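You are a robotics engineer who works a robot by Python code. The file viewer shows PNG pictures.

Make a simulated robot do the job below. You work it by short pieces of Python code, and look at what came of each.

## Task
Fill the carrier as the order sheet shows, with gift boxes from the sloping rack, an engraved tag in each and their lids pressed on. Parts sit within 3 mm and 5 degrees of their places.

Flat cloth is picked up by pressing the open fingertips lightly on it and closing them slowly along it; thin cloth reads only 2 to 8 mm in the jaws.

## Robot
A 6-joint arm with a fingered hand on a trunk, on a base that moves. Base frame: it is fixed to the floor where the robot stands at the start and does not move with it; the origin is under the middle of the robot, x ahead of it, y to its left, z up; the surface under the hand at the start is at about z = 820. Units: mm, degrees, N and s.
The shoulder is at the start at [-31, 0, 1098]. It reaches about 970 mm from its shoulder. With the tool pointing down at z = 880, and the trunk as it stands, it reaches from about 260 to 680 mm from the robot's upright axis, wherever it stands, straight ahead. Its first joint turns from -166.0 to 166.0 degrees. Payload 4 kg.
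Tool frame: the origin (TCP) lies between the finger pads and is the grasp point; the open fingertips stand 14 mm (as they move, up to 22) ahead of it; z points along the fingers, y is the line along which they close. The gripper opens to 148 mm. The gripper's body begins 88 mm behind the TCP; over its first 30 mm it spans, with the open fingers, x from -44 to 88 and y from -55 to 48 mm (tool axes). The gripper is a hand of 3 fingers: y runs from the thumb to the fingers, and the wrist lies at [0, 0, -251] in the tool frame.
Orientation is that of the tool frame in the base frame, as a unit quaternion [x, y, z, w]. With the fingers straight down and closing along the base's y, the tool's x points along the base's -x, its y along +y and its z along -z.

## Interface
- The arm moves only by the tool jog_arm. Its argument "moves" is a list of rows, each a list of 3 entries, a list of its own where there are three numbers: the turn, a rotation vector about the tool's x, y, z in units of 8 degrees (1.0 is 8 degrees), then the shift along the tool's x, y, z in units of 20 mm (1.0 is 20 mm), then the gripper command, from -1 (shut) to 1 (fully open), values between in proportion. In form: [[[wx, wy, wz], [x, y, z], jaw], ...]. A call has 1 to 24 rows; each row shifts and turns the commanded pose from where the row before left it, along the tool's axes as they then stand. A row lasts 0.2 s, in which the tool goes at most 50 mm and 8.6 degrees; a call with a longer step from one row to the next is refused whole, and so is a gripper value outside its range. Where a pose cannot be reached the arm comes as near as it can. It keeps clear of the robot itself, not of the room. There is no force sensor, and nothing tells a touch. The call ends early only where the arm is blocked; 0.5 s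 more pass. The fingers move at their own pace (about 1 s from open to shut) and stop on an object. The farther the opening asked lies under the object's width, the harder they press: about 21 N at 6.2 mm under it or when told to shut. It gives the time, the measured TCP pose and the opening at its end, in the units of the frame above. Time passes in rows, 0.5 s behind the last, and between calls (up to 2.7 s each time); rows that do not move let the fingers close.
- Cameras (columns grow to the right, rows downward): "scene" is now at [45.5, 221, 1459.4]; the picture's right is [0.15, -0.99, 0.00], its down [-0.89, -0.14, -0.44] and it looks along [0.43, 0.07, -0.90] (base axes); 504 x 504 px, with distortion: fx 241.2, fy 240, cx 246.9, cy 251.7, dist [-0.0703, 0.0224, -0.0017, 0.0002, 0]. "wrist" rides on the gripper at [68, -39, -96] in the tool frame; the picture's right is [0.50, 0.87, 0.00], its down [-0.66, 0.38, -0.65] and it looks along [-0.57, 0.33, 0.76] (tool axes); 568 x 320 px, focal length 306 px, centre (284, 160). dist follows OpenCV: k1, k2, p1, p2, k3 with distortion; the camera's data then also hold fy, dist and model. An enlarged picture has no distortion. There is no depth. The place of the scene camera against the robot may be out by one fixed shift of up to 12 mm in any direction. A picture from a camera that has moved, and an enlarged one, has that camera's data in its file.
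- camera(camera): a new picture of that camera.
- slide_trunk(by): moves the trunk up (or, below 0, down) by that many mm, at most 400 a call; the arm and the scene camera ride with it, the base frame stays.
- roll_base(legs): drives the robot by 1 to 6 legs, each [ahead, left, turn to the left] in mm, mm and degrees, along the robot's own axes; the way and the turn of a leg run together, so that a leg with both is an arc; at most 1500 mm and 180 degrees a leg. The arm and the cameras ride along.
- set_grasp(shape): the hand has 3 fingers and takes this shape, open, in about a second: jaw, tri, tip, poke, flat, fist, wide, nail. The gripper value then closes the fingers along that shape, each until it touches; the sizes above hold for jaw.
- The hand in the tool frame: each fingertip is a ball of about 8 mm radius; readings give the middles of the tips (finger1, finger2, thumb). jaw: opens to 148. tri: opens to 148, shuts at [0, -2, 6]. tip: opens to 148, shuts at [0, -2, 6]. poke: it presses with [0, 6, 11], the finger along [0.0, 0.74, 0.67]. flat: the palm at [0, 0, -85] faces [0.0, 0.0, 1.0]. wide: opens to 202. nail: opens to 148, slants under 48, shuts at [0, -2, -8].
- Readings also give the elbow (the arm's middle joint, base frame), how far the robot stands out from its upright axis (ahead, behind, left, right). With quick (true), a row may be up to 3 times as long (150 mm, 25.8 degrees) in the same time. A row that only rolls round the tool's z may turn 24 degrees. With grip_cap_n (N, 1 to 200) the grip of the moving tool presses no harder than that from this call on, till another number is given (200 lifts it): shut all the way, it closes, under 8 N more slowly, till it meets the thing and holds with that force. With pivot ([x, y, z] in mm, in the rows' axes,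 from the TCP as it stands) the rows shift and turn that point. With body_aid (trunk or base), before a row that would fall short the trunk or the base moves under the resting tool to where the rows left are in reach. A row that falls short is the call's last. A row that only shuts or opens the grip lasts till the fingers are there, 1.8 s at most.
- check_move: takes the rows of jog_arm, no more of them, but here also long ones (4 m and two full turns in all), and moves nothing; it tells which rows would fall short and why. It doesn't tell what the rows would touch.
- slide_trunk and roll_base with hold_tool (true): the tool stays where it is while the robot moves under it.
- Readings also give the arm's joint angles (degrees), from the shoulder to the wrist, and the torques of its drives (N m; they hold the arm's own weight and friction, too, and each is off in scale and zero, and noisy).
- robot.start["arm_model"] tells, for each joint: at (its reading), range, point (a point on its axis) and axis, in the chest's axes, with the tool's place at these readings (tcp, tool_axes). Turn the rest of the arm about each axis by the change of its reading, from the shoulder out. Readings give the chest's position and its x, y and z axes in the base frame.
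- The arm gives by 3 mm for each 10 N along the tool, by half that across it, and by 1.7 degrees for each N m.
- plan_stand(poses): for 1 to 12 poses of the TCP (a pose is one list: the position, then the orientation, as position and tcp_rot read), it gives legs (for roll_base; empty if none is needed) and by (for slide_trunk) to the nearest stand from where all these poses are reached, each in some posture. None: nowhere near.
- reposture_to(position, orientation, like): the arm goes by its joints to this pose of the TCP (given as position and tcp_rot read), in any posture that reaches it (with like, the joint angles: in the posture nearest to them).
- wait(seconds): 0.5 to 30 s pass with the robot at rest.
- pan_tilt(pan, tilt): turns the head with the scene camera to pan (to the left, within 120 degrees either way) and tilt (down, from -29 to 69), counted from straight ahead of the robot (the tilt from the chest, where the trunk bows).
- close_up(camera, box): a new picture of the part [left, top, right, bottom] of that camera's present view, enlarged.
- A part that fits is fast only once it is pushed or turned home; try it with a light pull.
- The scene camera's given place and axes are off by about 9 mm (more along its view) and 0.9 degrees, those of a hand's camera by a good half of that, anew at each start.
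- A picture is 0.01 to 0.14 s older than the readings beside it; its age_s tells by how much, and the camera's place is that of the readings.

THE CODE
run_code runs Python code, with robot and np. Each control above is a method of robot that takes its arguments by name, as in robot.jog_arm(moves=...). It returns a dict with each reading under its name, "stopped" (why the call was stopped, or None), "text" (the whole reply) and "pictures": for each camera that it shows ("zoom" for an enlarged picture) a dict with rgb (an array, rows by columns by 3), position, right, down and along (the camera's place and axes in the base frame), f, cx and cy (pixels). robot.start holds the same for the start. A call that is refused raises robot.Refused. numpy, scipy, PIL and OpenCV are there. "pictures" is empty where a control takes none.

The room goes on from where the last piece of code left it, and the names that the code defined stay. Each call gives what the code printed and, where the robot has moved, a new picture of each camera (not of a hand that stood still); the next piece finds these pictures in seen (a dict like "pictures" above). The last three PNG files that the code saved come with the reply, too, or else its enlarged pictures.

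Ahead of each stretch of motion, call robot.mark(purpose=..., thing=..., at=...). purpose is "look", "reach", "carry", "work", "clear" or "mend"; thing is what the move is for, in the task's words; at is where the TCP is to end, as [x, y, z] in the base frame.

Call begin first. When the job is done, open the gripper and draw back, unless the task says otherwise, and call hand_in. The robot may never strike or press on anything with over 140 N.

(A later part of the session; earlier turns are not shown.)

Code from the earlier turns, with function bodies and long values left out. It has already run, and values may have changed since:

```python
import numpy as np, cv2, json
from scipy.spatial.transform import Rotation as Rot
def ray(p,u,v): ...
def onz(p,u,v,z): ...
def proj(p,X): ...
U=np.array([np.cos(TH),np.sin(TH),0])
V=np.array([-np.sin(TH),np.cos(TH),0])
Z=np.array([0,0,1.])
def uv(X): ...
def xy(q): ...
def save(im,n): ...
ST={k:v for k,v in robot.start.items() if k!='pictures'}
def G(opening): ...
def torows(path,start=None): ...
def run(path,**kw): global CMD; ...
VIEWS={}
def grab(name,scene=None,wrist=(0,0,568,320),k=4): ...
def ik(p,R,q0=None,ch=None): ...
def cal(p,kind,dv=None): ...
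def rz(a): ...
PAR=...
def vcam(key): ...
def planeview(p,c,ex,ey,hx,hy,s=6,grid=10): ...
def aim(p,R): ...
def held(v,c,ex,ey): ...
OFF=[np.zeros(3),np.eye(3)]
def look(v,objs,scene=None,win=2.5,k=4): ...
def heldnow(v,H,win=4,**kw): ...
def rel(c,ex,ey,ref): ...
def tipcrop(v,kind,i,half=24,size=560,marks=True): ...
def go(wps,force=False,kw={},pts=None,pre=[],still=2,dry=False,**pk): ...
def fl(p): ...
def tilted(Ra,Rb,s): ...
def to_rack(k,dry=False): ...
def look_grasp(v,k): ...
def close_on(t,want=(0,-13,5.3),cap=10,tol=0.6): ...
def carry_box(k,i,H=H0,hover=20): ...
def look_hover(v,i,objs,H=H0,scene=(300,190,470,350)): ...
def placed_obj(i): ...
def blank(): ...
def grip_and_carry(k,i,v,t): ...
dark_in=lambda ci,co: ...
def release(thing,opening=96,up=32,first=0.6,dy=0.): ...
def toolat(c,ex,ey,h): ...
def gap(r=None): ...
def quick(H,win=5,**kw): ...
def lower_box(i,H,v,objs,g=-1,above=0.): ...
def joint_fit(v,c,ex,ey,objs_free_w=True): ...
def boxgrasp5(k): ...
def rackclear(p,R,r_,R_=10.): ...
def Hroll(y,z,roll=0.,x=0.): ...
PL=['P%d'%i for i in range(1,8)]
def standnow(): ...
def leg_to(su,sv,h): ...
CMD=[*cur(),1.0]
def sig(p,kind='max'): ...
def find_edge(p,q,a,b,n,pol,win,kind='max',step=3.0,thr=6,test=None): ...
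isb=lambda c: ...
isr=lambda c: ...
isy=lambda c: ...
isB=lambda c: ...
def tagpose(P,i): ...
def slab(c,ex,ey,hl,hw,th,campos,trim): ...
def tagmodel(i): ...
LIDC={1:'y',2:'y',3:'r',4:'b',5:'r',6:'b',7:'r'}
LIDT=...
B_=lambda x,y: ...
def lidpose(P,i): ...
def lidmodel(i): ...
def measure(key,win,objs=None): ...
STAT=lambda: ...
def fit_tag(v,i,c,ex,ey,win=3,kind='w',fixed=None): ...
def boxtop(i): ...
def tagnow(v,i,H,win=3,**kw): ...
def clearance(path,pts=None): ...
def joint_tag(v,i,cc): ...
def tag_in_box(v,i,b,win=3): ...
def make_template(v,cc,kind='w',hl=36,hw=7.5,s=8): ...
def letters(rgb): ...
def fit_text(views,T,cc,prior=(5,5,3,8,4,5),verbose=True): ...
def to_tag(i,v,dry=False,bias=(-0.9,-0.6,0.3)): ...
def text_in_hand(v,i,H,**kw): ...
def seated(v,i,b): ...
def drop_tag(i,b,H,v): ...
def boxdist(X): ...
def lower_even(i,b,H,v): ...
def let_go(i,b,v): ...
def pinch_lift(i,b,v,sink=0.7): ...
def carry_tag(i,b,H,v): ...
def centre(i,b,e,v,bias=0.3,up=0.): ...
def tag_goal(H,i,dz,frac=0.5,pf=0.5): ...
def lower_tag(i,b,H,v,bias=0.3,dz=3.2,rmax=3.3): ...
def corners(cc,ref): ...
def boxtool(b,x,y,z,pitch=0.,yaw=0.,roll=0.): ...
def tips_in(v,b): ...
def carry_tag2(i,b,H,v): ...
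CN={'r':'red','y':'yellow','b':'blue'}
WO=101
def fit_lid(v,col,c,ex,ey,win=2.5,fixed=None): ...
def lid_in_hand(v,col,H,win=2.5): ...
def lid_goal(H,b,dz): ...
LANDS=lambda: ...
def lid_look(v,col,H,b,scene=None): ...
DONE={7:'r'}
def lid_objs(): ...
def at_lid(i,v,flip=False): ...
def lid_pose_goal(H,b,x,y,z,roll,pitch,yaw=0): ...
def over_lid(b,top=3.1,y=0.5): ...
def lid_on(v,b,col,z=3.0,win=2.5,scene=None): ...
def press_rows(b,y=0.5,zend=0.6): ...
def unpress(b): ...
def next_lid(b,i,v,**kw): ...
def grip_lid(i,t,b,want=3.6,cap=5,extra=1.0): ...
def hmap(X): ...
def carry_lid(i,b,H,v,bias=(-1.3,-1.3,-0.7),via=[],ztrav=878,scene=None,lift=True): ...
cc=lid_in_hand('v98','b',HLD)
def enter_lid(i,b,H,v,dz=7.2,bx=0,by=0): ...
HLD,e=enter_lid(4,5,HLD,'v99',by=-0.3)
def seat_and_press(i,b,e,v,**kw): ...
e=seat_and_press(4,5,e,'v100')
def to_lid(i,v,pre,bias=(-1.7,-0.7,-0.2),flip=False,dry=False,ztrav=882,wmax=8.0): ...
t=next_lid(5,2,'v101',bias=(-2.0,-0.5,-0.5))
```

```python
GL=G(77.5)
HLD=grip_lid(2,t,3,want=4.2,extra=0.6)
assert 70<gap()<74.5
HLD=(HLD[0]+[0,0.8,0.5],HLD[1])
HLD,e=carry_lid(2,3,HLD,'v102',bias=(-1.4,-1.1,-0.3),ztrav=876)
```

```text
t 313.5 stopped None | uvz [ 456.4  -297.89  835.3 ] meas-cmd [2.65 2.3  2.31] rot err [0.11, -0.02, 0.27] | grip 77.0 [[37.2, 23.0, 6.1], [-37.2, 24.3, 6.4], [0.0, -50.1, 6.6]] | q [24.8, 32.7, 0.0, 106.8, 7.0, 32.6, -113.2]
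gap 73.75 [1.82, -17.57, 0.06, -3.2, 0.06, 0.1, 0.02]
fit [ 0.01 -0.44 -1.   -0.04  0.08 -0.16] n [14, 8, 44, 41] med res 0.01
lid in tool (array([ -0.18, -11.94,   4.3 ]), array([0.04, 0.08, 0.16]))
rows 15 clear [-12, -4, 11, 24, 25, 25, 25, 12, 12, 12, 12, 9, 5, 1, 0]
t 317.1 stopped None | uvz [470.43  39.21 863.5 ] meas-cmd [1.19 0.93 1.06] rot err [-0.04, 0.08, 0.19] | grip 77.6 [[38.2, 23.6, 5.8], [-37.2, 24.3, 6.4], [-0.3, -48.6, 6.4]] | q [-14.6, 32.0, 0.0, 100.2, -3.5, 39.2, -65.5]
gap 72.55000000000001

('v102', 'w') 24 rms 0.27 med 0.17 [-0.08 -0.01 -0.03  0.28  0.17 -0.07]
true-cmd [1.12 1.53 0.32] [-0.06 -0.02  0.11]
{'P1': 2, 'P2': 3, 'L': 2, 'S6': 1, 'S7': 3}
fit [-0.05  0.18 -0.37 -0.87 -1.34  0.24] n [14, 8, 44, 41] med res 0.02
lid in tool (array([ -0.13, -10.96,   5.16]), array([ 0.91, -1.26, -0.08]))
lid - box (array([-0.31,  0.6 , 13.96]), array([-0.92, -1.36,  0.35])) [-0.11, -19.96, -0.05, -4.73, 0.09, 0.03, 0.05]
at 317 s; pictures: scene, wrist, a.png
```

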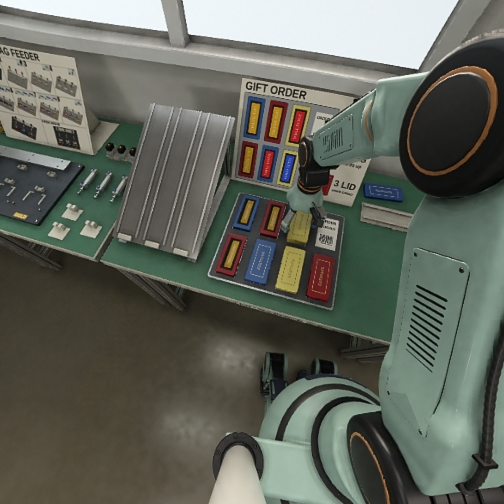

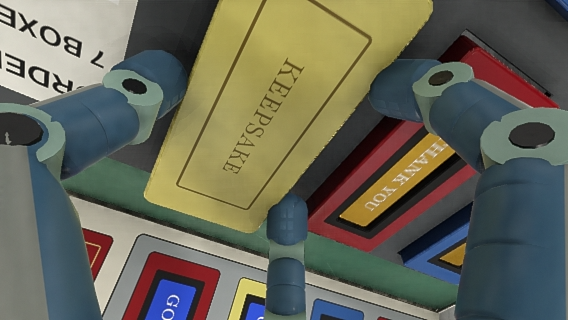

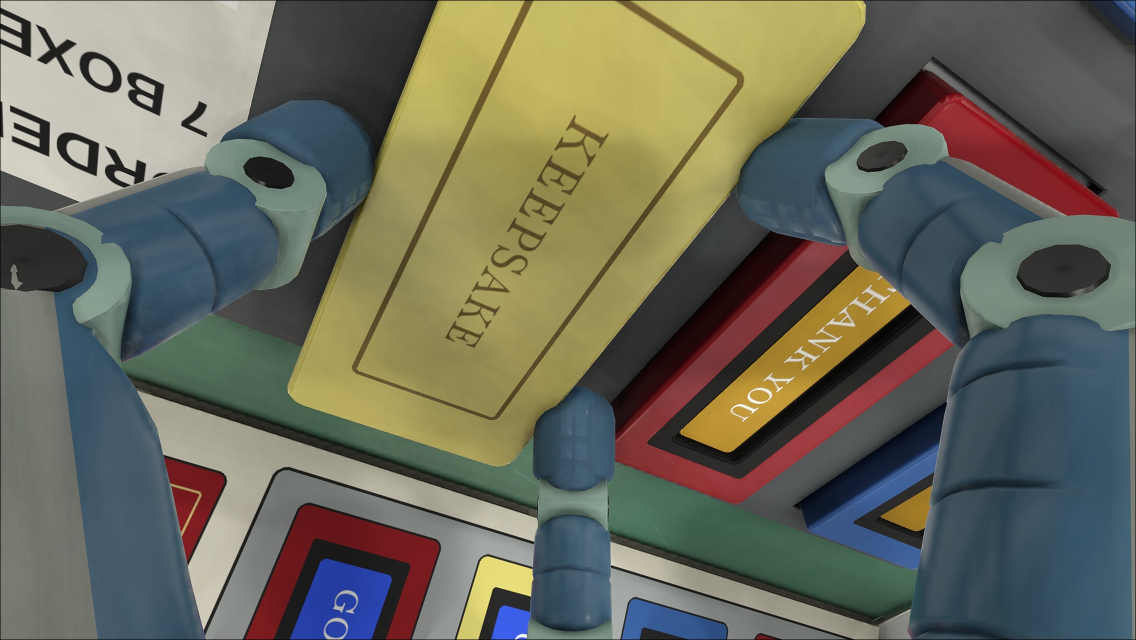

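```python
HLD,e=enter_lid(2,3,HLD,'v103',by=-0.15)
def over_lid(b,top=3.1,y=0.5):
    OFF[0][2]=0.8
    pc,Rp=aim(*boxtool(b,0,y,top+15)); p0,R0,g0=CMD; zc=pc[2]+3.6
    pa=np.array([*p0[:2],zc]); pb=np.array([*pc[:2],zc])
    path=[(p0+1.0*Z,R0,G(97)),(p0+(pa-p0)*.3,R0,G(99)),(p0+(pa-p0)*.85,R0,G(99))]
    path+=[(pa+(pb-pa)*s,tilted(R0,Rp,s),G(w)) for s,w in((.1,80),(.4,45),(.75,20),(1,8))]
    return path,pc,Rp
ok=lambda e: e[0][2]+65*abs(np.sin(np.radians(e[1][1])))+30*abs(np.sin(np.radians(e[1][0])))<10.0 and abs(e[1][0])<2.5 and abs(e[1][1])<1.3
if ok(e): e=seat_and_press(2,3,e,'v104')
else: print('NOT SEATED')
```

```text
t 318.4 stopped None | uvz [471.34  40.39 856.6 ] meas-cmd [1.61 2.94 0.74] rot err [-0.31, -0.11, 0.55] | grip 77.6 [[38.2, 23.6, 5.8], [-37.2, 24.3, 6.4], [-0.3, -48.6, 6.4]] | q [-13.9, 33.2, 0.0, 99.3, -1.6, 39.8, -67.7]

('v103', 'w') 20 rms 0.24 med 0.10 [ 0.   -0.03 -0.02  1.29  0.13 -0.22]
true-cmd [1.28 1.29 1.18] [-0.26 -0.14  0.48]
{'P1': 2, 'P2': 3, 'L': 1, 'S6': 1, 'S7': 2}
fit [ 0.04  0.03  0.06  0.12  0.21 -0.09] n [14, 8, 44, 41] med res 0.03
lid in tool (array([ -0.17, -10.93,   5.11]), array([ 0.79, -1.05,  0.  ]))
lid - box (array([ 0.28, -0.38,  8.15]), array([-0.09,  0.08,  0.28])) [-0.4, -19.9, -0.23, -4.83, 0.02, -0.01, 0.08]
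t 323.6 stopped None | uvz [471.13  28.97 861.7 ] meas-cmd [ 1.58  1.5  17.46] rot err [0.19, -0.21, 0.25] | grip 0.0 [[4.8, 3.7, 5.1], [-5.7, 4.2, 5.2], [0.0, -4.0, 5.2]] | q [-13.2, 32.1, 0.0, 100.7, -2.7, 38.5, -67.0]

('v104', 'w') 28 rms 0.46 med 0.34 [-0.04 -0.06  0.06 -0.65  0.75  1.25]
true-cmd [ 1.02  0.99 17.09] [ 0.16 -0.3   0.2 ]
fit [ 0.17 -0.16  0.08 -0.02  0.05  0.3 ] n [9, 10, 12, 23] med res 0.02
lid - box (array([ 0.17, -0.16,  2.48]), array([-0.02,  0.05,  0.3 ])) vs nest (array([ 1.15,  0.75, 13.03]), array([-0.02,  0.05,  0.32])) [0.11, 1.0, 0.1, 3.26, 0.06, -0.62, 0.13]
tcp [-0.26  0.2  17.69] tips [[-5.0, 4.0, 12.6], [5.5, 4.4, 12.5], [-0.3, -3.8, 12.5]]
at 324 s; pictures: scene, wrist, a.png
```

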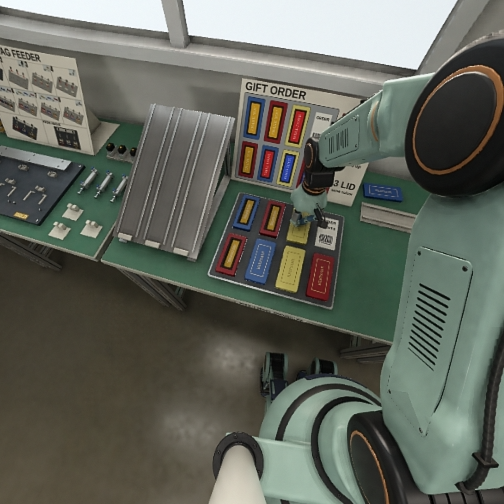

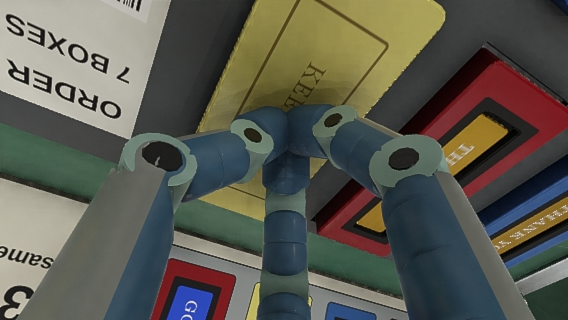

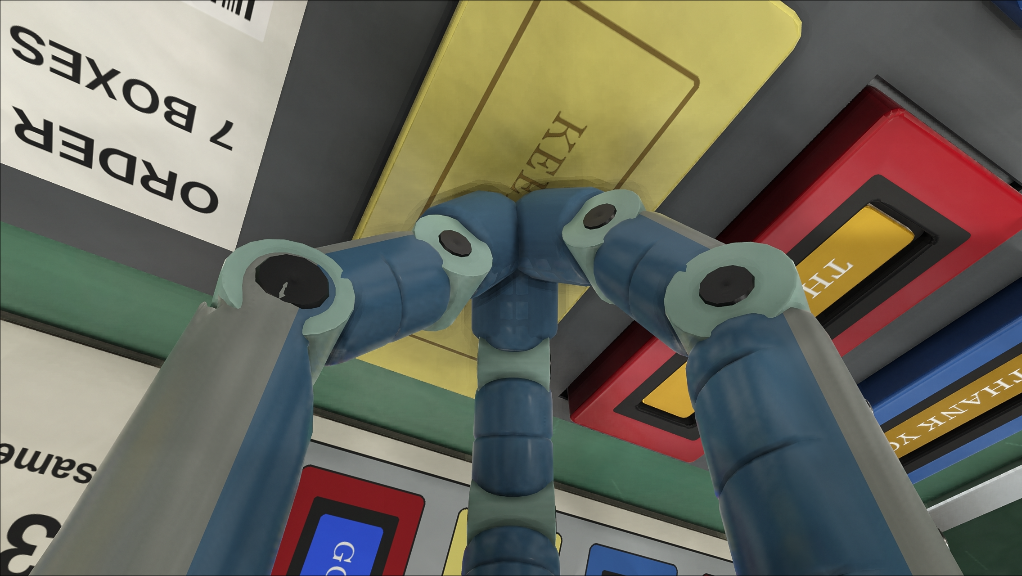

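```python
PL.remove('P3'); DONE[3]='y'
t=next_lid(3,3,'v105',bias=(-1.9,-0.7,-0.55))
```

```text
rows 18 clear [-8, 1, 8, 12, 18, 18, 17, 29, 28, 28, 27, 26, 24, 15, 1, -8, -13, -15]
t 328.1 stopped None | uvz [ 432.15 -398.06  834.1 ] meas-cmd [2.93 1.25 0.5 ] rot err [-0.21, 0.15, 0.2] | grip 100.2 [[49.9, 29.4, 6.0], [-50.0, 29.5, 5.7], [0.3, -57.6, 6.3]] | q [36.4, 35.3, 0.0, 103.0, 8.8, 34.8, -124.6]

('v105', 'w') 10 rms 0.10 med 0.09 [-0.01  0.01 -0.02  0.44  0.01  0.32]
true-cmd [2.4  0.47 0.82] [-0.27  0.14  0.3 ]
fit [-0.01 -0.01  0.04  0.03  0.04 -0.  ] n [14, 7, 44, 40] med res 0.03
lid in tool (array([  0.57, -12.77,   4.6 ]), array([-0.31, -0.09,  0.3 ])) [1.79, -17.55, 0.19, -3.8, 0.09, 0.18, 0.05]
at 328 s; pictures: scene, wrist, a.png
```

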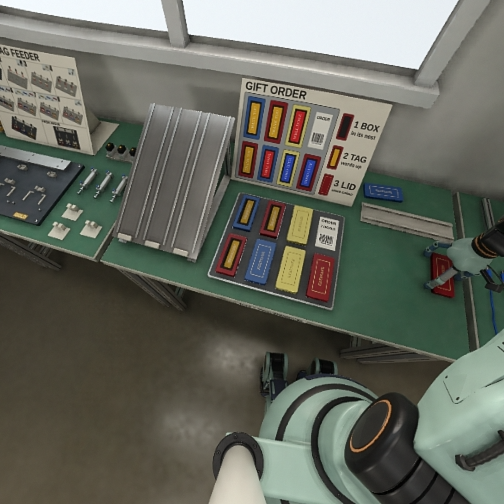

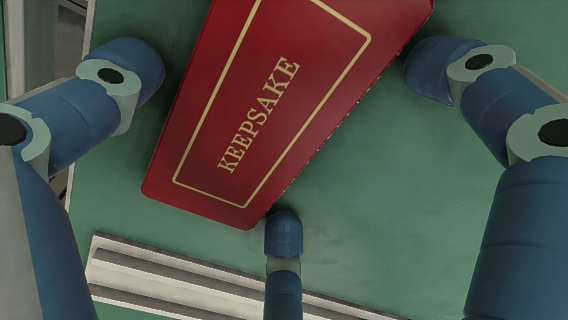

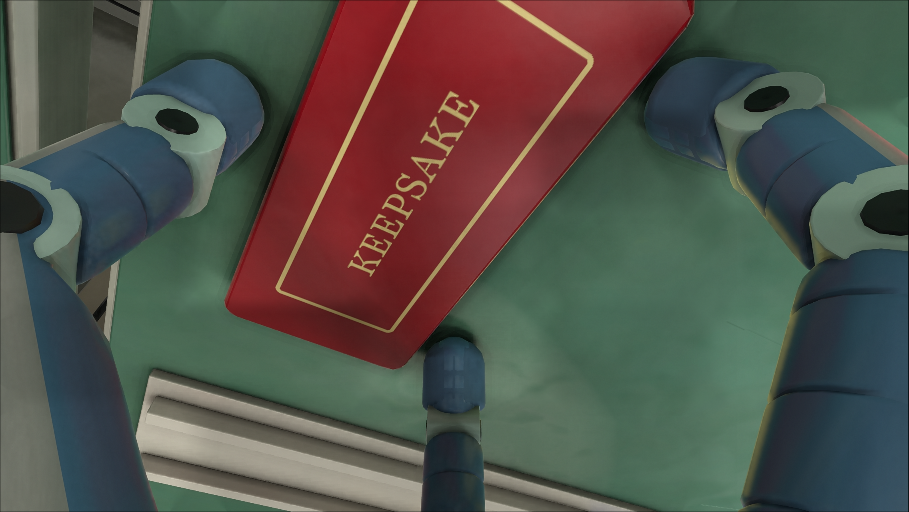

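```python
HLD=grip_lid(3,t,2,want=4.15,extra=1.0)
assert 70<gap()<74.5
HLD=(HLD[0]+[0,1.0,0.9],HLD[1])
HLD,e=carry_lid(3,2,HLD,'v106',bias=(-1.3,-1.3,-0.2),ztrav=879)
```

```text
t 330.8 stopped None | uvz [ 432.02 -397.49  834.  ] meas-cmd [2.81 1.81 1.85] rot err [-0.09, 0.13, 0.2] | grip 77.6 [[38.9, 24.2, 6.0], [-40.1, 24.3, 5.4], [-0.5, -48.0, 5.6]] | q [36.3, 35.3, 0.0, 103.0, 8.9, 34.9, -124.5]
gap 72.25 [2.14, -16.97, 0.05, -3.49, 0.05, -0.04, 0.02]
fit [ 0.16  1.33 -0.87  0.17 -0.09 -0.32] n [14, 8, 44, 41] med res 0.03
lid in tool (array([  0.41, -10.17,   4.17]), array([-0.17, -0.09,  0.32]))
rows 20 clear [-13, -5, 12, 27, 28, 28, 28, 28, 28, 16, 15, 15, 15, 15, 15, 15, 11, 5, 1, 0]
t 335.7 stopped None | uvz [470.95 123.77 863.3 ] meas-cmd [1.16 1.93 0.52] rot err [-0.0, 0.29, 0.16] | grip 78.1 [[41.0, 23.7, 6.1], [-40.6, 24.3, 5.6], [0.0, -47.3, 6.7]] | q [-22.7, 36.9, 0.0, 91.0, -4.9, 44.4, -57.2]
gap 71.3

('v106', 'w') 18 rms 0.20 med 0.16 [-0.06 -0.04 -0.03 -0.32  0.29 -0.59]
true-cmd [ 0.95  1.75 -0.27] [-0.05  0.23  0.21]
{'P1': 3, 'S5': 2, 'S6': 3}
fit [ 0.32  0.32 -0.03 -1.3  -0.25 -0.26] n [14, 9, 44, 39] med res 0.03
lid in tool (array([ 0.09, -8.86,  5.1 ]), array([ 1.13, -0.34,  0.58]))
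lid - box (array([-0.02,  0.76, 13.81]), array([-1.35, -0.02, -0.05])) [-0.87, -21.02, 0.04, -5.26, 0.02, 0.04, 0.09]
at 336 s; pictures: scene, wrist, a.png
```

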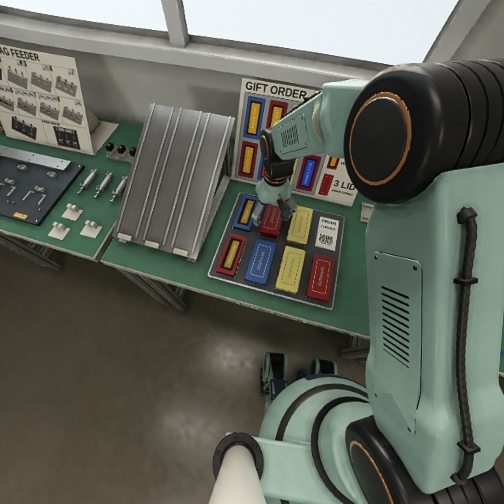

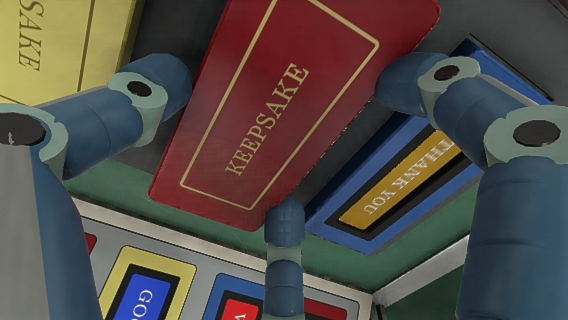

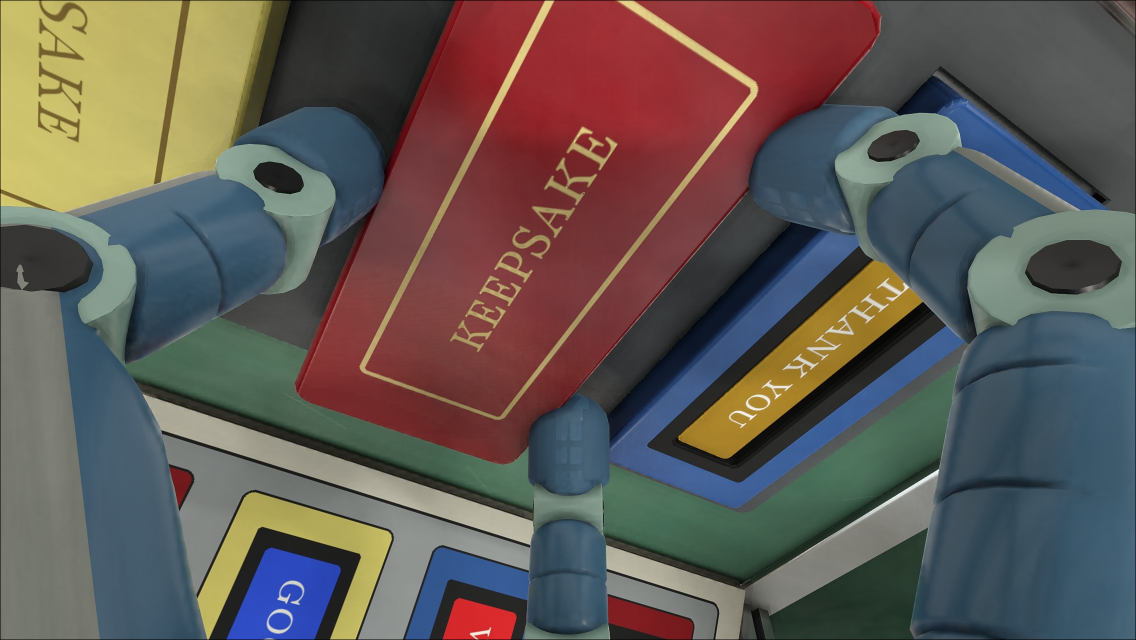

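```python
HLD,e=enter_lid(3,2,HLD,'v107',by=0.0)
if ok(e): e=seat_and_press(3,2,e,'v108')
else: print('NOT SEATED')
```

```text
t 337.2 stopped None | uvz [471.01 123.96 857.  ] meas-cmd [1.21 3.01 0.62] rot err [0.03, 0.16, 0.1] | grip 77.2 [[40.0, 23.0, 5.7], [-39.8, 23.3, 5.0], [0.0, -47.3, 6.7]] | q [-22.1, 37.0, 0.0, 92.0, -3.2, 42.4, -59.0]

('v107', 'w') 16 rms 0.14 med 0.10 [-0.05  0.    0.02 -0.08  0.96 -0.04]
true-cmd [ 0.95  1.75 -0.44] [-0.01  0.02  0.2 ]
{'P1': 3, 'S5': 1, 'S6': 3}
fit [-0.    0.02  0.21  0.6  -0.01 -0.02] n [14, 9, 44, 40] med res 0.03
lid in tool (array([ 0.09, -8.83,  4.89]), array([ 0.53, -0.35,  0.6 ]))
lid - box (array([0.01, 0.02, 7.23]), array([ 0.64, -0.22, -0.02])) [-0.76, -21.33, -0.12, -4.86, 0.06, 0.02, 0.09]
t 340.9 stopped None | uvz [472.91 113.85 861.8 ] meas-cmd [ 3.13  1.14 17.56] rot err [0.03, -0.45, 0.32] | grip 0.1 [[5.4, 3.4, 5.0], [-4.1, 4.2, 4.9], [-0.3, -4.6, 5.0]] | q [-21.9, 36.6, 0.0, 92.1, -5.2, 43.0, -57.3]

('v108', 'w') 20 rms 0.32 med 0.23 [-0.03 -0.05  0.01  0.23 -0.43  1.37]
true-cmd [ 2.32  1.02 16.94] [-0.1  -0.45  0.31]
fit [ 0.29  0.05  0.11 -0.01  0.05  0.12] n [9, 10, 12, 22] med res 0.03
lid - box (array([0.29, 0.05, 2.51]), array([-0.01,  0.05,  0.12])) vs nest (array([ 0.99,  0.65, 13.06]), array([-0.01,  0.05,  0.38])) [-0.03, -0.64, -0.1, 3.31, 0.18, -0.36, 0.05]
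tcp [ 1.37 -0.23 17.54] tips [[-4.0, 3.1, 12.5], [5.5, 4.0, 12.7], [1.7, -4.8, 12.6]]
at 341 s; pictures: scene, wrist, a.png
```

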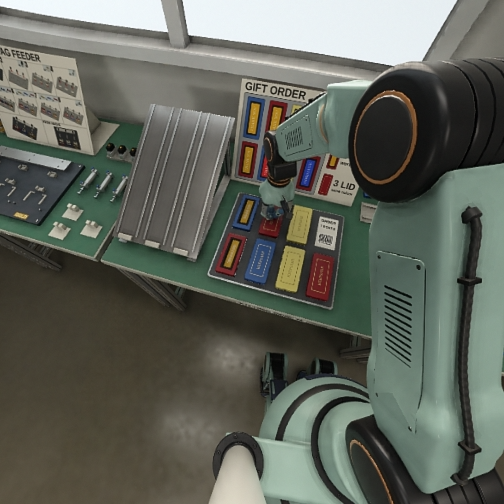

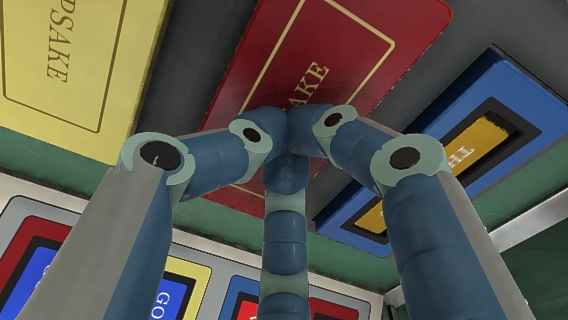

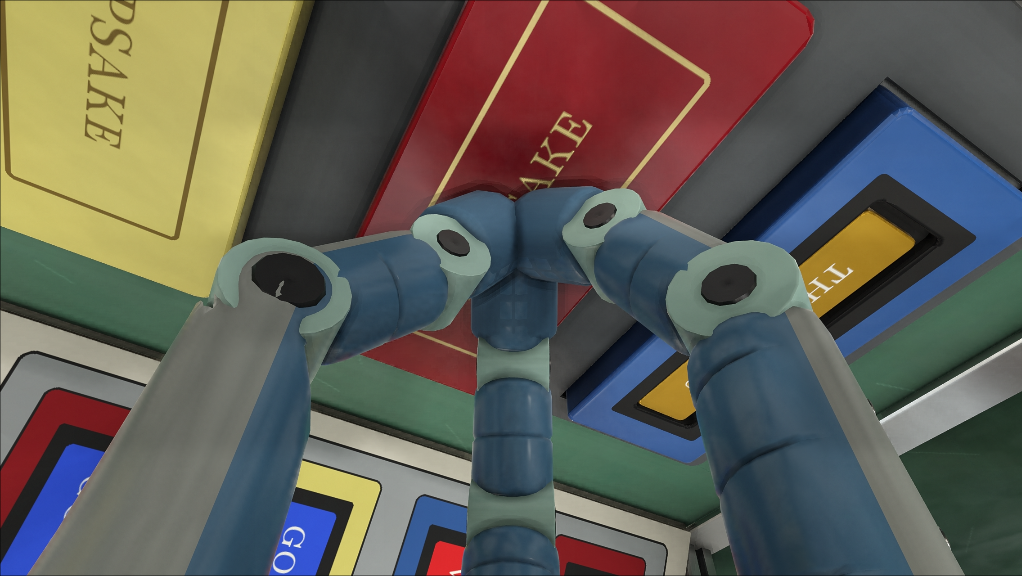

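```python
PL.remove('P2'); DONE[2]='r'
p,R=toolat(*lidpose(PAR,6),(0,-13,4.3)); print(uv(p))
for dz in (0,25,50):
    q,err=ik(p+dz*Z,R,ST['joint angles']); print(dz,q.round(1),round(err,2))
print(robot.check_move(moves=torows([(CMD[0]+40*Z,CMD[1],0),(p+45*Z-100*U,R,0),(p+45*Z,R,0),(p+20*Z,R,0),(p,R,0)]))['text'])
print(ST['trunk travel left (down, up)'],ST['stands out'],ST['head pan, tilt'])
print([(k,d['s']['rgb'].shape,uv(d['s']['position']).round()) for k,d in VIEWS.items() if 's' in d][:12])
save(cv2.resize(robot.start['pictures']['scene']['rgb'],None,fx=2,fy=2,interpolation=cv2.INTER_CUBIC),'a.png')
save(cv2.resize(VIEWS['v0']['w']['rgb'],None,fx=.6,fy=.6),'b.png')
```

```text
[ 708.37 -227.19  834.15]
0 [ 13.2  76.8   0.   12.1   2.   82.3 -13. ] 1.5
25 [ 13.3  74.8   0.   12.1   2.   84.2 -13. ] 1.46
50 [ 13.3  72.9   0.   12.1   2.   86.1 -13. ] 1.96
would fall short: row 3, 4, 5 (row 3: the arm is stretched; short by 4.0 mm and 0.0 degrees; the last pose is in reach with the trunk moved by 50.0 mm; with body_aid the robot looks for a place from which the rows are in reach)
fingertips at the last pose, as now bent (base frame): [[747.0, 18.0, 829.0], [751.0, 9.0, 829.0], [742.0, 10.0, 829.0]]
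[-250.0, 67.0] [541.0, 294.0, 339.0, 260.0] [8.7, 64.1]
[('v0', (2071, 2410, 3), array([ 113.,  195., 1459.])), ('v1', (1175, 1809, 3), array([ 113.,  195., 1459.])), ('v2', (1863, 1811, 3), array([ -48.,  279., 1459.])), ('v3', (1567, 1549, 3), array([ -48.,  279., 1459.])), ('v4', (1521, 1328, 3), array([ -49.,  279., 1459.])), ('v8', (1144, 1079, 3), array([ -48.,  279., 1459.])), ('v9', (839, 780, 3), array([ -48.,  279., 1459.])), ('v10', (504, 504, 3), array([ -49.,  279., 1459.])), ('v12', (967, 1020, 3), array([ -48.,  279., 1459.])), ('v15', (967, 1020, 3), array([ -48.,  279., 1459.])), ('v18', (967, 1020, 3), array([ -48.,  279., 1459.])), ('v21', (967, 1020, 3), array([ -48.,  279., 1459.]))]
at 341 s; pictures: scene, wrist, a.png, b.png
```

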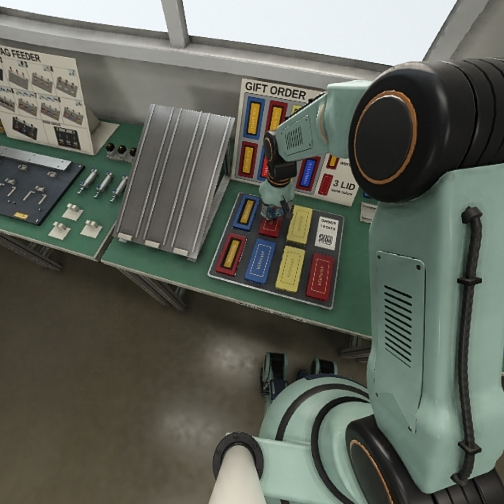

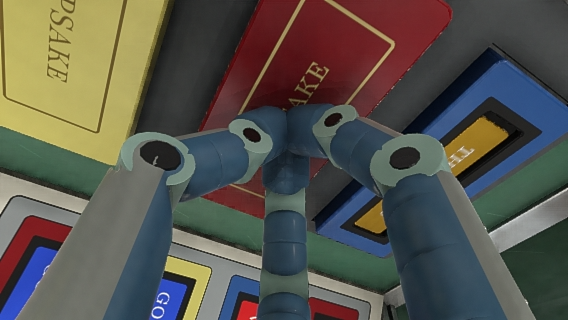

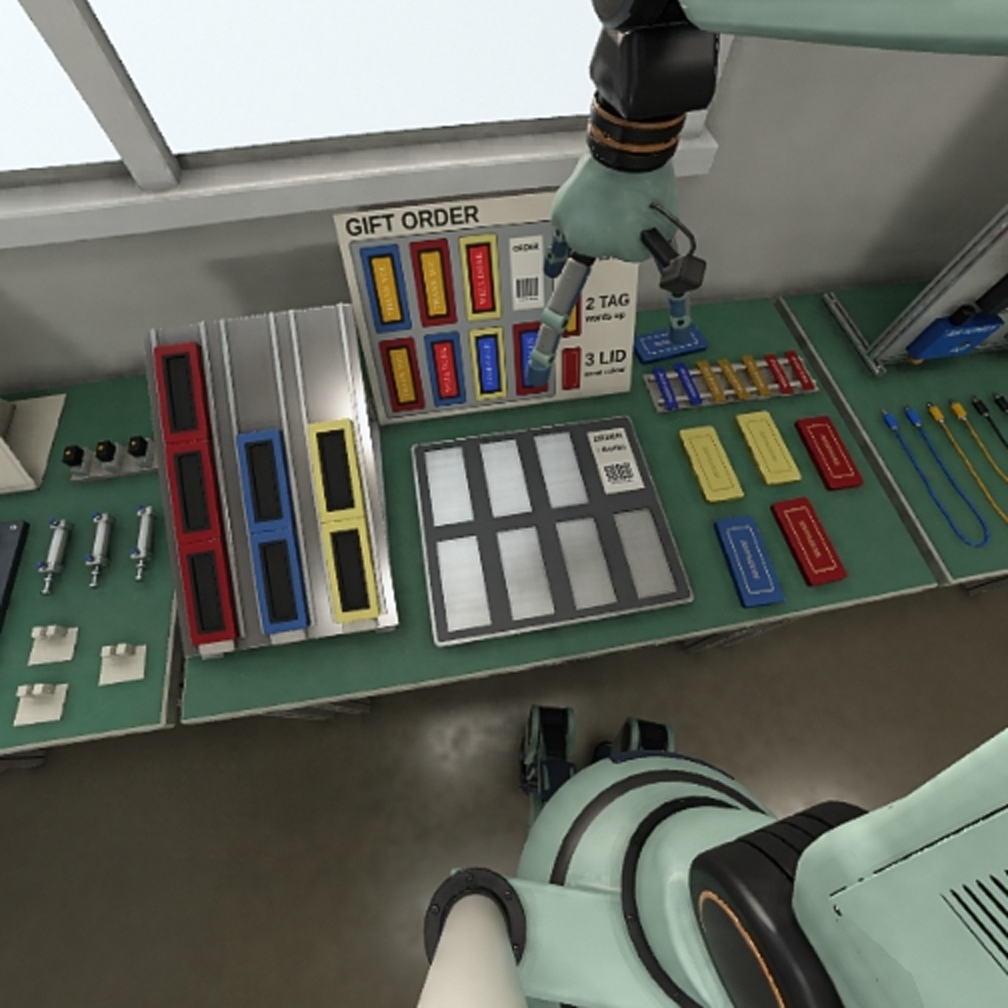

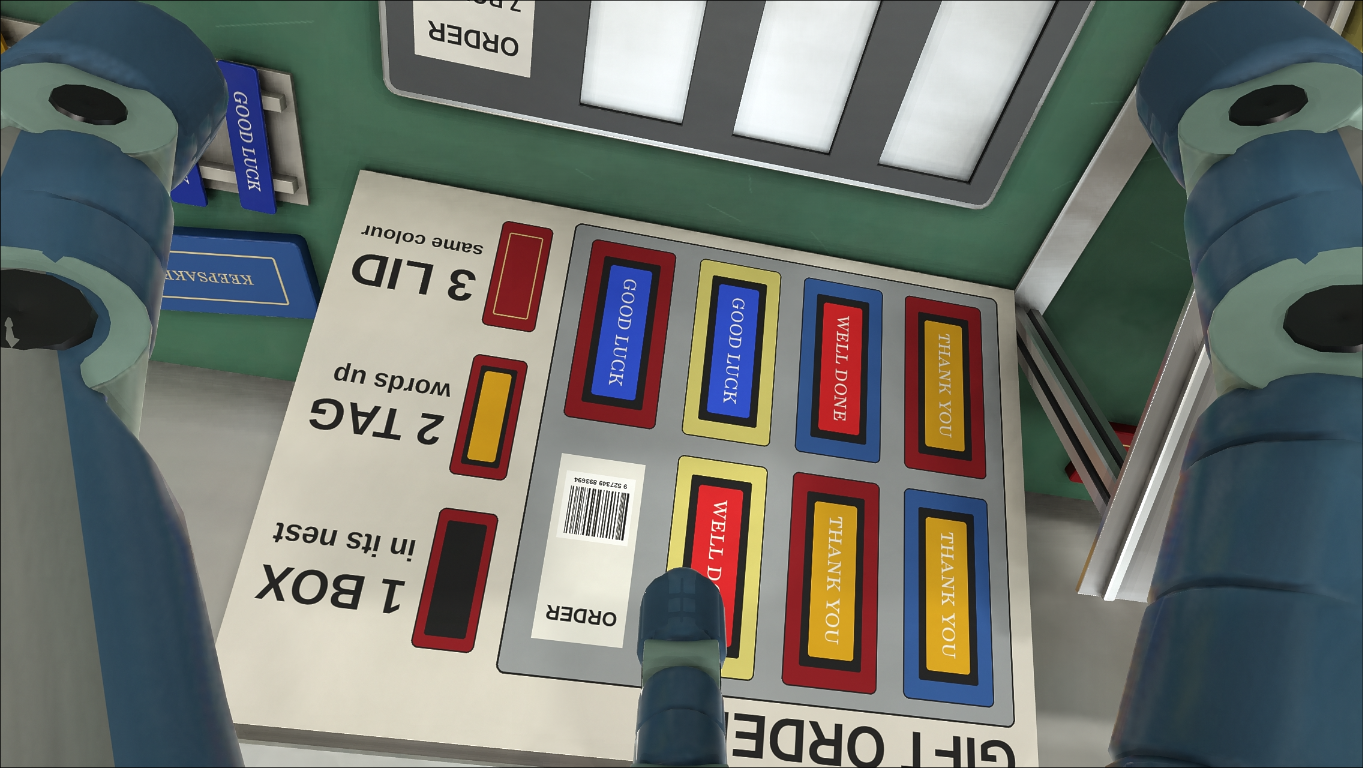

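```python
save(cv2.resize(VIEWS['v0']['s']['rgb'][0:700],None,fx=.6,fy=.6),'a.png')
save(cv2.resize(VIEWS['v2']['s']['rgb'],None,fx=.6,fy=.6),'b.png')
save(VIEWS['v0']['w']['rgb'][1080:1280,200:1400],'c.png')
print(robot.start['arm_model'])
```

```text
{'at': [-24.66, 7.78, 0.0, 89.37, -3.82, 74.81, -64.59], 'range': [[-164.0, 164.0], [-84.0, 118.0], [0.0, 0.0], [2.0, 147.0], [-164.0, 164.0], [-115.0, 115.0], [-172.0, 172.0]], 'point': [[30.0, 0.0, -167.5], [30.0, 0.0, 0.0], [43.8, 6.3, 111.3], [110.3, 36.9, 365.8], [214.3, 84.6, 389.8], [426.2, 181.9, 360.5], [437.0, 181.9, 291.3]], 'axis': [[0.0, 0.0, -1.0], [-0.4173, 0.9088, 0.0], [0.0, 0.0, 0.0], [-0.4173, 0.9088, 0.0], [0.9017, 0.414, -0.1245], [-0.4239, 0.9033, -0.0661], [0.1541, 0.0, -0.9881]], 'slides': [False, False, False, False, False, False, False], 'tcp': [464.9, 181.9, 112.8], 'tool_axes': [[-0.9881, 0.0, -0.1541], [0.0, 1.0, 0.0], [0.1541, 0.0, -0.9881]]}
at 341 s; pictures: a.png, b.png, c.png
```

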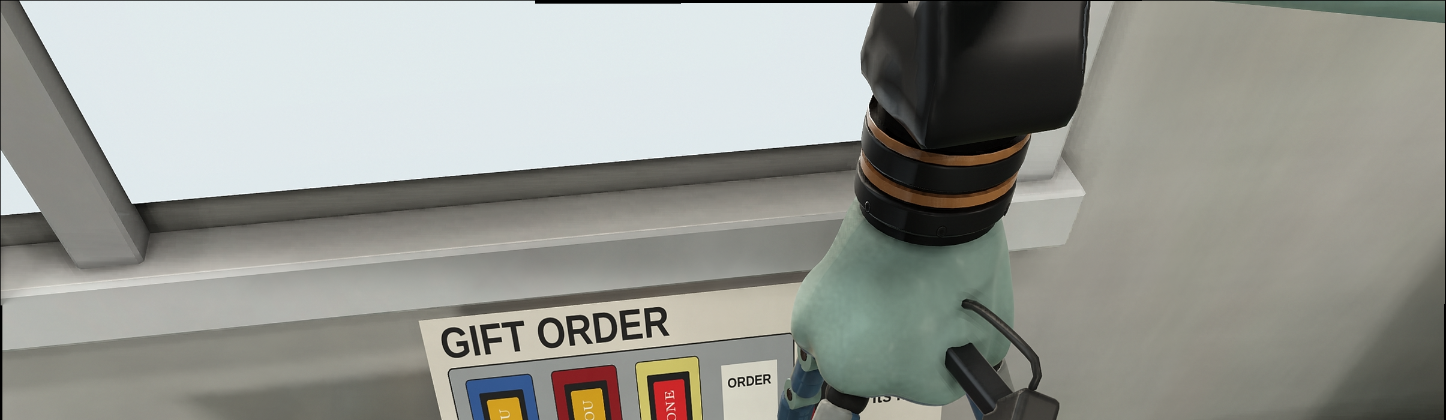

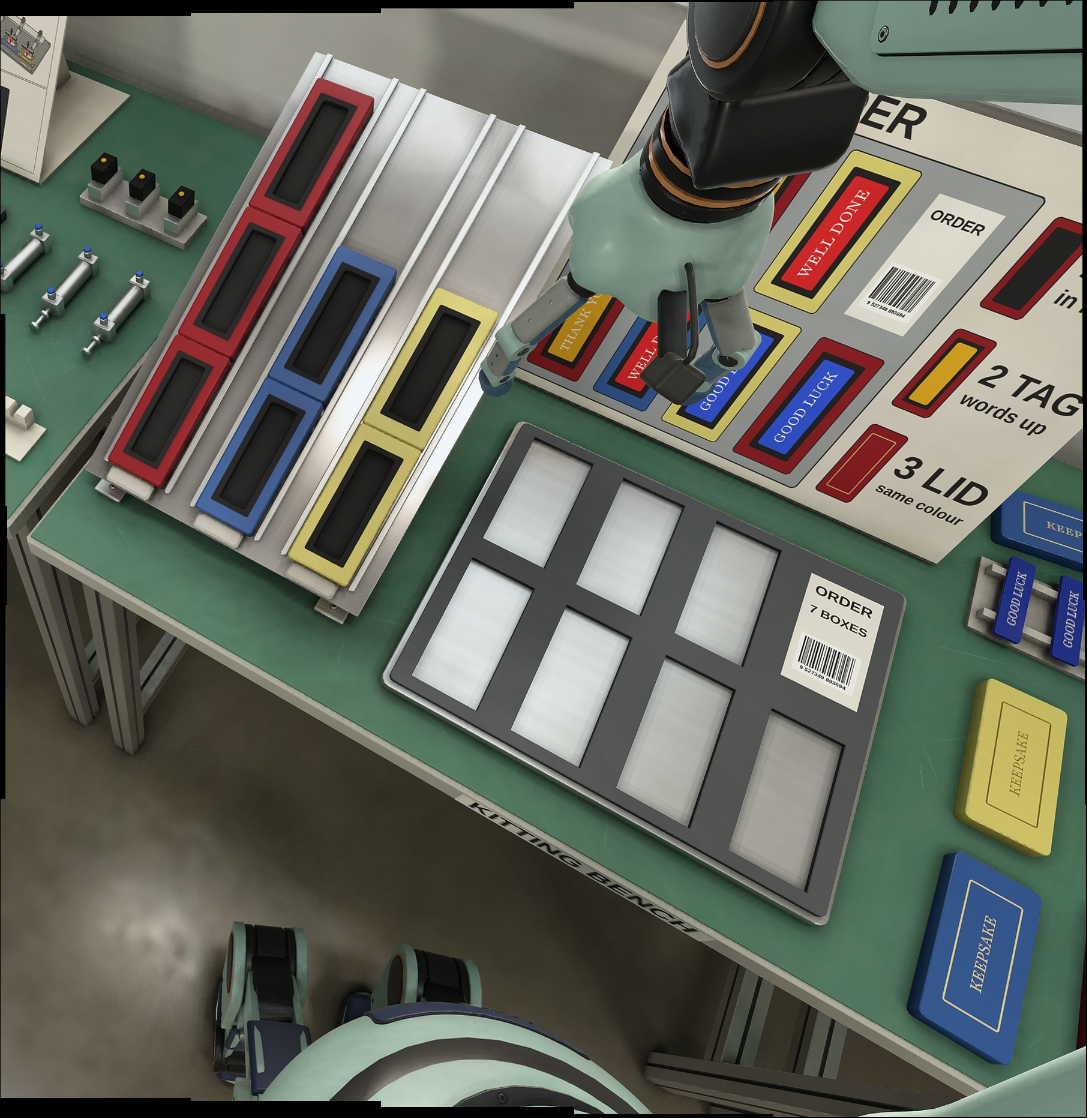

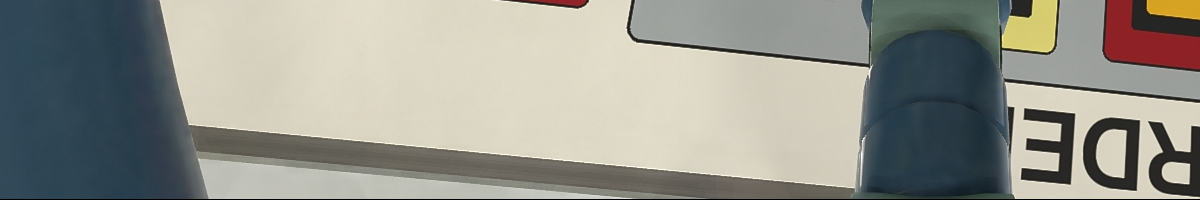

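```python
def line_uz(*obs):
    A=np.zeros((2,2)); b=np.zeros(2); RR=[]
    for p,x,y in obs:
        o,d=ray(p,x,y); o=uv(o)[[0,2]]; d=uv(d)[[0,2]]; d/=np.linalg.norm(d); M=np.eye(2)-np.outer(d,d); A+=M; b+=M@o; RR.append((o,M))
    X=np.linalg.solve(A,b); return X,[round(float(np.linalg.norm(M@(X-o))),1) for o,M in RR]
s0=vcam(('v0','s')); w0=vcam(('v0','w')); s80=vcam(('v80','s'))
print('sill lower edge',line_uz((s0,200/.6,331/.6),(s0,700/.6,281/.6),(w0,400,1080+152),(w0,800,1080+189),(s80,100,82),(s80,1200,270)))
print('sheet top edge',line_uz((s0,422/.6,321/.6),(s0,790/.6,283/.6),(w0,400,1080+126),(w0,1000,1080+183),(s80,254,126),(s80,1129,274)))
print('sill upper edge',line_uz((s0,10/.6,298/.6),(s0,1084/.6,195/.6),(s80,1295,190),(s80,400,44)))
def at_u(p,x,y,u):
    o,d=ray(p,x,y); o,d=uv(o),uv(d); return o+d*(u-o[0])/d[0]
for u in (760,780,800): print(u,at_u(s0,1084/.6,195/.6,u),at_u(s0,1067/.6,246/.6,u),at_u(s0,1063/.6,155/.6,u))
print('table back edge',uv(onz(s80,1000,678,818.2)),uv(onz(s80,1290,732,818.2)),uv(onz(w0,200/.6,369/.6,818.2)),uv(onz(w0,1050/.6,494/.6,818.2)))
print('sheet corners',uv(onz(s80,875,873,820)),at_u(s80,1129,274,764))
```

```text
sill lower edge (array([ 761.37, 1086.95]), [0.8, 0.3, 0.2, 0.3, 0.2, 1.7])
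sheet top edge (array([ 752.2 , 1083.96]), [0.2, 0.3, 0.0, 0.2, 0.1, 0.6])
sill upper edge (array([ 750.77, 1128.05]), [0.3, 0.3, 0.7, 0.7])
760 [ 760.   -222.14 1122.77] [ 760.   -224.51 1086.28] [ 760.   -192.87 1150.96]
780 [ 780.   -235.16 1112.02] [ 780.   -237.6  1074.38] [ 780.   -204.97 1141.09]
800 [ 800.   -248.18 1101.27] [ 800.   -250.69 1062.49] [ 800.   -217.08 1131.22]
table back edge [ 785.93 -192.11  818.2 ] [ 790.38 -369.59  818.2 ] [ 791.02 -258.61  818.2 ] [790.49 428.15 818.2 ]
sheet corners [ 606.04 -127.91  820.  ] [ 764.   -130.09 1076.97]
at 341 s; pictures: none, as the robot has not moved
```

```python
d=grab('v108x',scene=(240,80,345,200),wrist=None)
def link6(st):
    q=np.array(st['joint angles']); p=np.array(st['position']); R=Rot.from_quat(st['tcp_rot']).as_matrix()
    w=p+R@np.array([0,0,-251.]); el=np.array(st['elbow']); z=R[:,2]; f=w-el; f-=z*(f@z); f/=np.linalg.norm(f); return w,f,np.cross(-z,f),-z   # wrist point, forward, left, up
def draw_axes(im,q,st,rs=(40,50)):
    w,f,l,up=link6(st); im=im.copy()
    for h,col in((0,(255,0,0)),(-50,(0,255,0)),(-100,(0,128,255))):
        for r in rs:
            a=np.linspace(0,2*np.pi,60); P=w+h*up+r*(np.cos(a)[:,None]*f+np.sin(a)[:,None]*l); m=proj(q,P); cv2.polylines(im,[m.round().astype(np.int32)],True,col,1)
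        m=proj(q,np.array([w+h*up,w+h*up+50*f])).round().astype(int); cv2.line(im,tuple(map(int,m[0])),tuple(map(int,m[1])),col,1)
    return im
q=cal(d['s'],'s',None); a=draw_axes(d['s']['rgb'],q,d['st']); save(cv2.resize(a,None,fx=1.5,fy=1.5),'a.png')
q=vcam(('v2','s')); a=draw_axes(q['rgb'],q,VIEWS['v2']['st']); save(a[0:600,900:1700],'b.png')
print([(k,uv(np.array(dd['st']['position'])).round().tolist(),dd['s']['rgb'].shape) for k,dd in VIEWS.items() if 's' in dd and dd['s']['rgb'].shape[0]>800])
```

```text
[('v0', [451.0, 41.0, 1143.0], (2071, 2410, 3)), ('v1', [421.0, 244.0, 1063.0], (1175, 1809, 3)), ('v2', [422.0, 243.0, 1064.0], (1863, 1811, 3)), ('v3', [402.0, 354.0, 1020.0], (1567, 1549, 3)), ('v4', [451.0, 345.0, 946.0], (1521, 1328, 3)), ('v8', [468.0, 38.0, 872.0], (1144, 1079, 3)), ('v9', [470.0, 43.0, 850.0], (839, 780, 3)), ('v12', [316.0, -43.0, 867.0], (967, 1020, 3)), ('v15', [317.0, 42.0, 866.0], (967, 1020, 3)), ('v18', [317.0, 128.0, 868.0], (967, 1020, 3)), ('v21', [469.0, 127.0, 868.0], (967, 1020, 3)), ('v24', [470.0, 210.0, 868.0], (1046, 1213, 3)), ('v28', [468.0, 209.0, 867.0], (967, 1020, 3)), ('v29', [470.0, 212.0, 849.0], (847, 841, 3)), ('v31', [316.0, 209.0, 868.0], (983, 1118, 3)), ('v33', [319.0, 210.0, 866.0], (967, 1020, 3)), ('v35', [318.0, 212.0, 902.0], (1249, 1211, 3)), ('v36', [367.0, -89.0, 902.0], (1652, 1693, 3)), ('v80', [299.0, -269.0, 892.0], (1014, 1302, 3))]
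at 341 s; pictures: a.png, b.png
```

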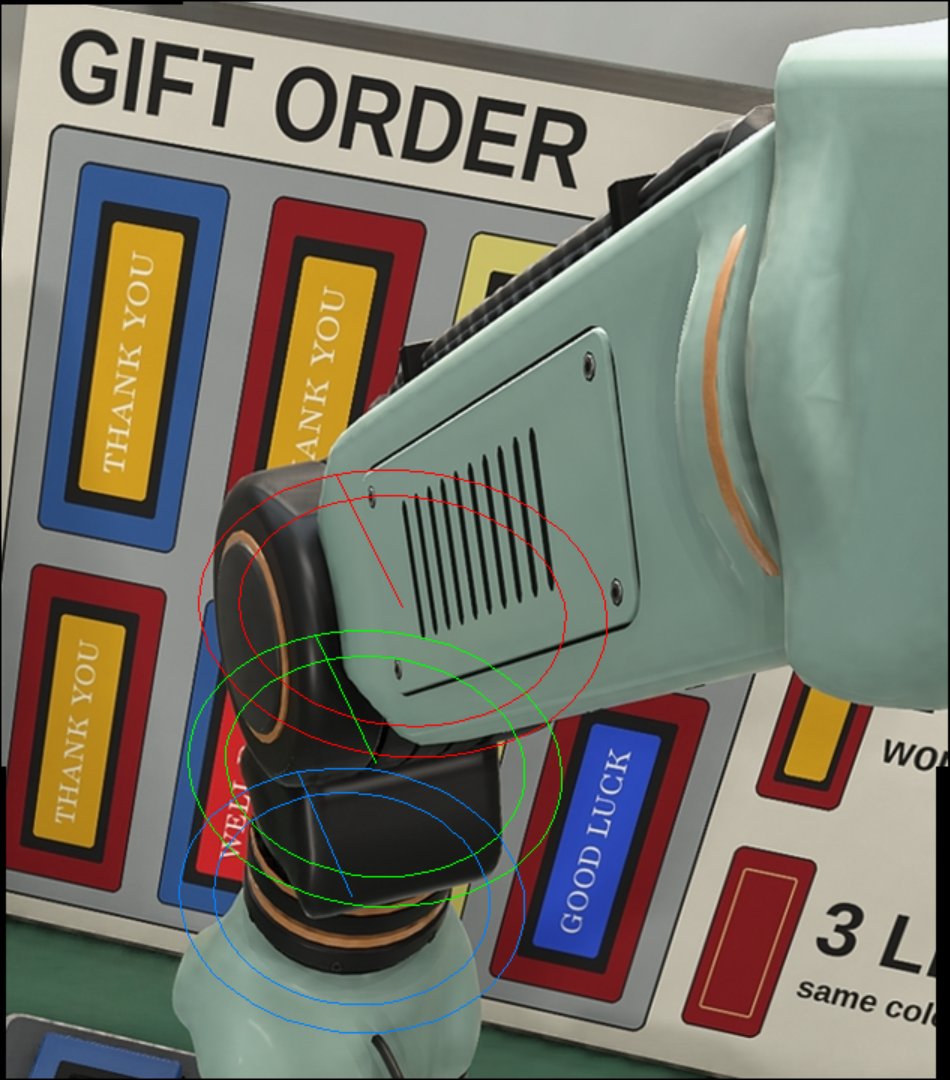

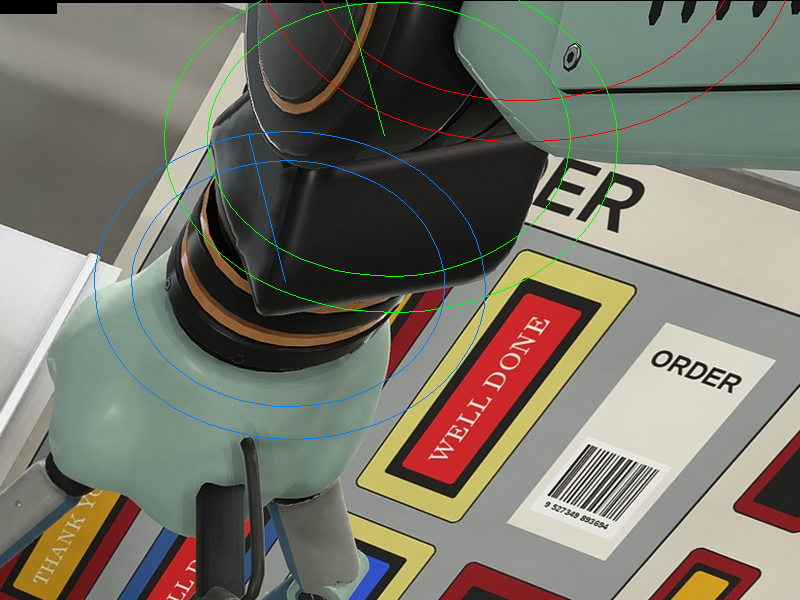

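```python
c0=xy([660,-230,0])
ims=[]
for k,z in ((('v80','s'),822),(('v0','w'),822),(('v45','w'),822),(('v45','w'),818.2)):
    im=planeview(vcam(k),c0+z*Z,U,V,90,100,s=3.5,grid=20)
    c,ex,ey=lidpose(PAR,6)
    P=np.array([uv(c+sx*65.5*ex+sy*29.5*ey)[:2] for sx,sy in((1,1),(1,-1),(-1,-1),(-1,1))]); m=np.stack([(100-(P[:,1]+230))*3.5,(90-(P[:,0]-660))*3.5],1)
    cv2.polylines(im,[m.round().astype(np.int32)],True,(255,0,0),1)
    for az in (7.1,127.1,247.1):
        for w in (92,):
            r=8+w/2; X=uv(c-13*ey)[:2]+r*np.array([np.cos(np.radians(az)),np.sin(np.radians(az))])
            cv2.circle(im,(int((100-(X[1]+230))*3.5),int((90-(X[0]-660))*3.5)),int(9*3.5),(255,255,0),1)
    ims.append(im)
save(np.vstack([np.hstack(ims[:2]),np.hstack(ims[2:])]),'a.png')
```

```text
at 341 s; pictures: a.png
```

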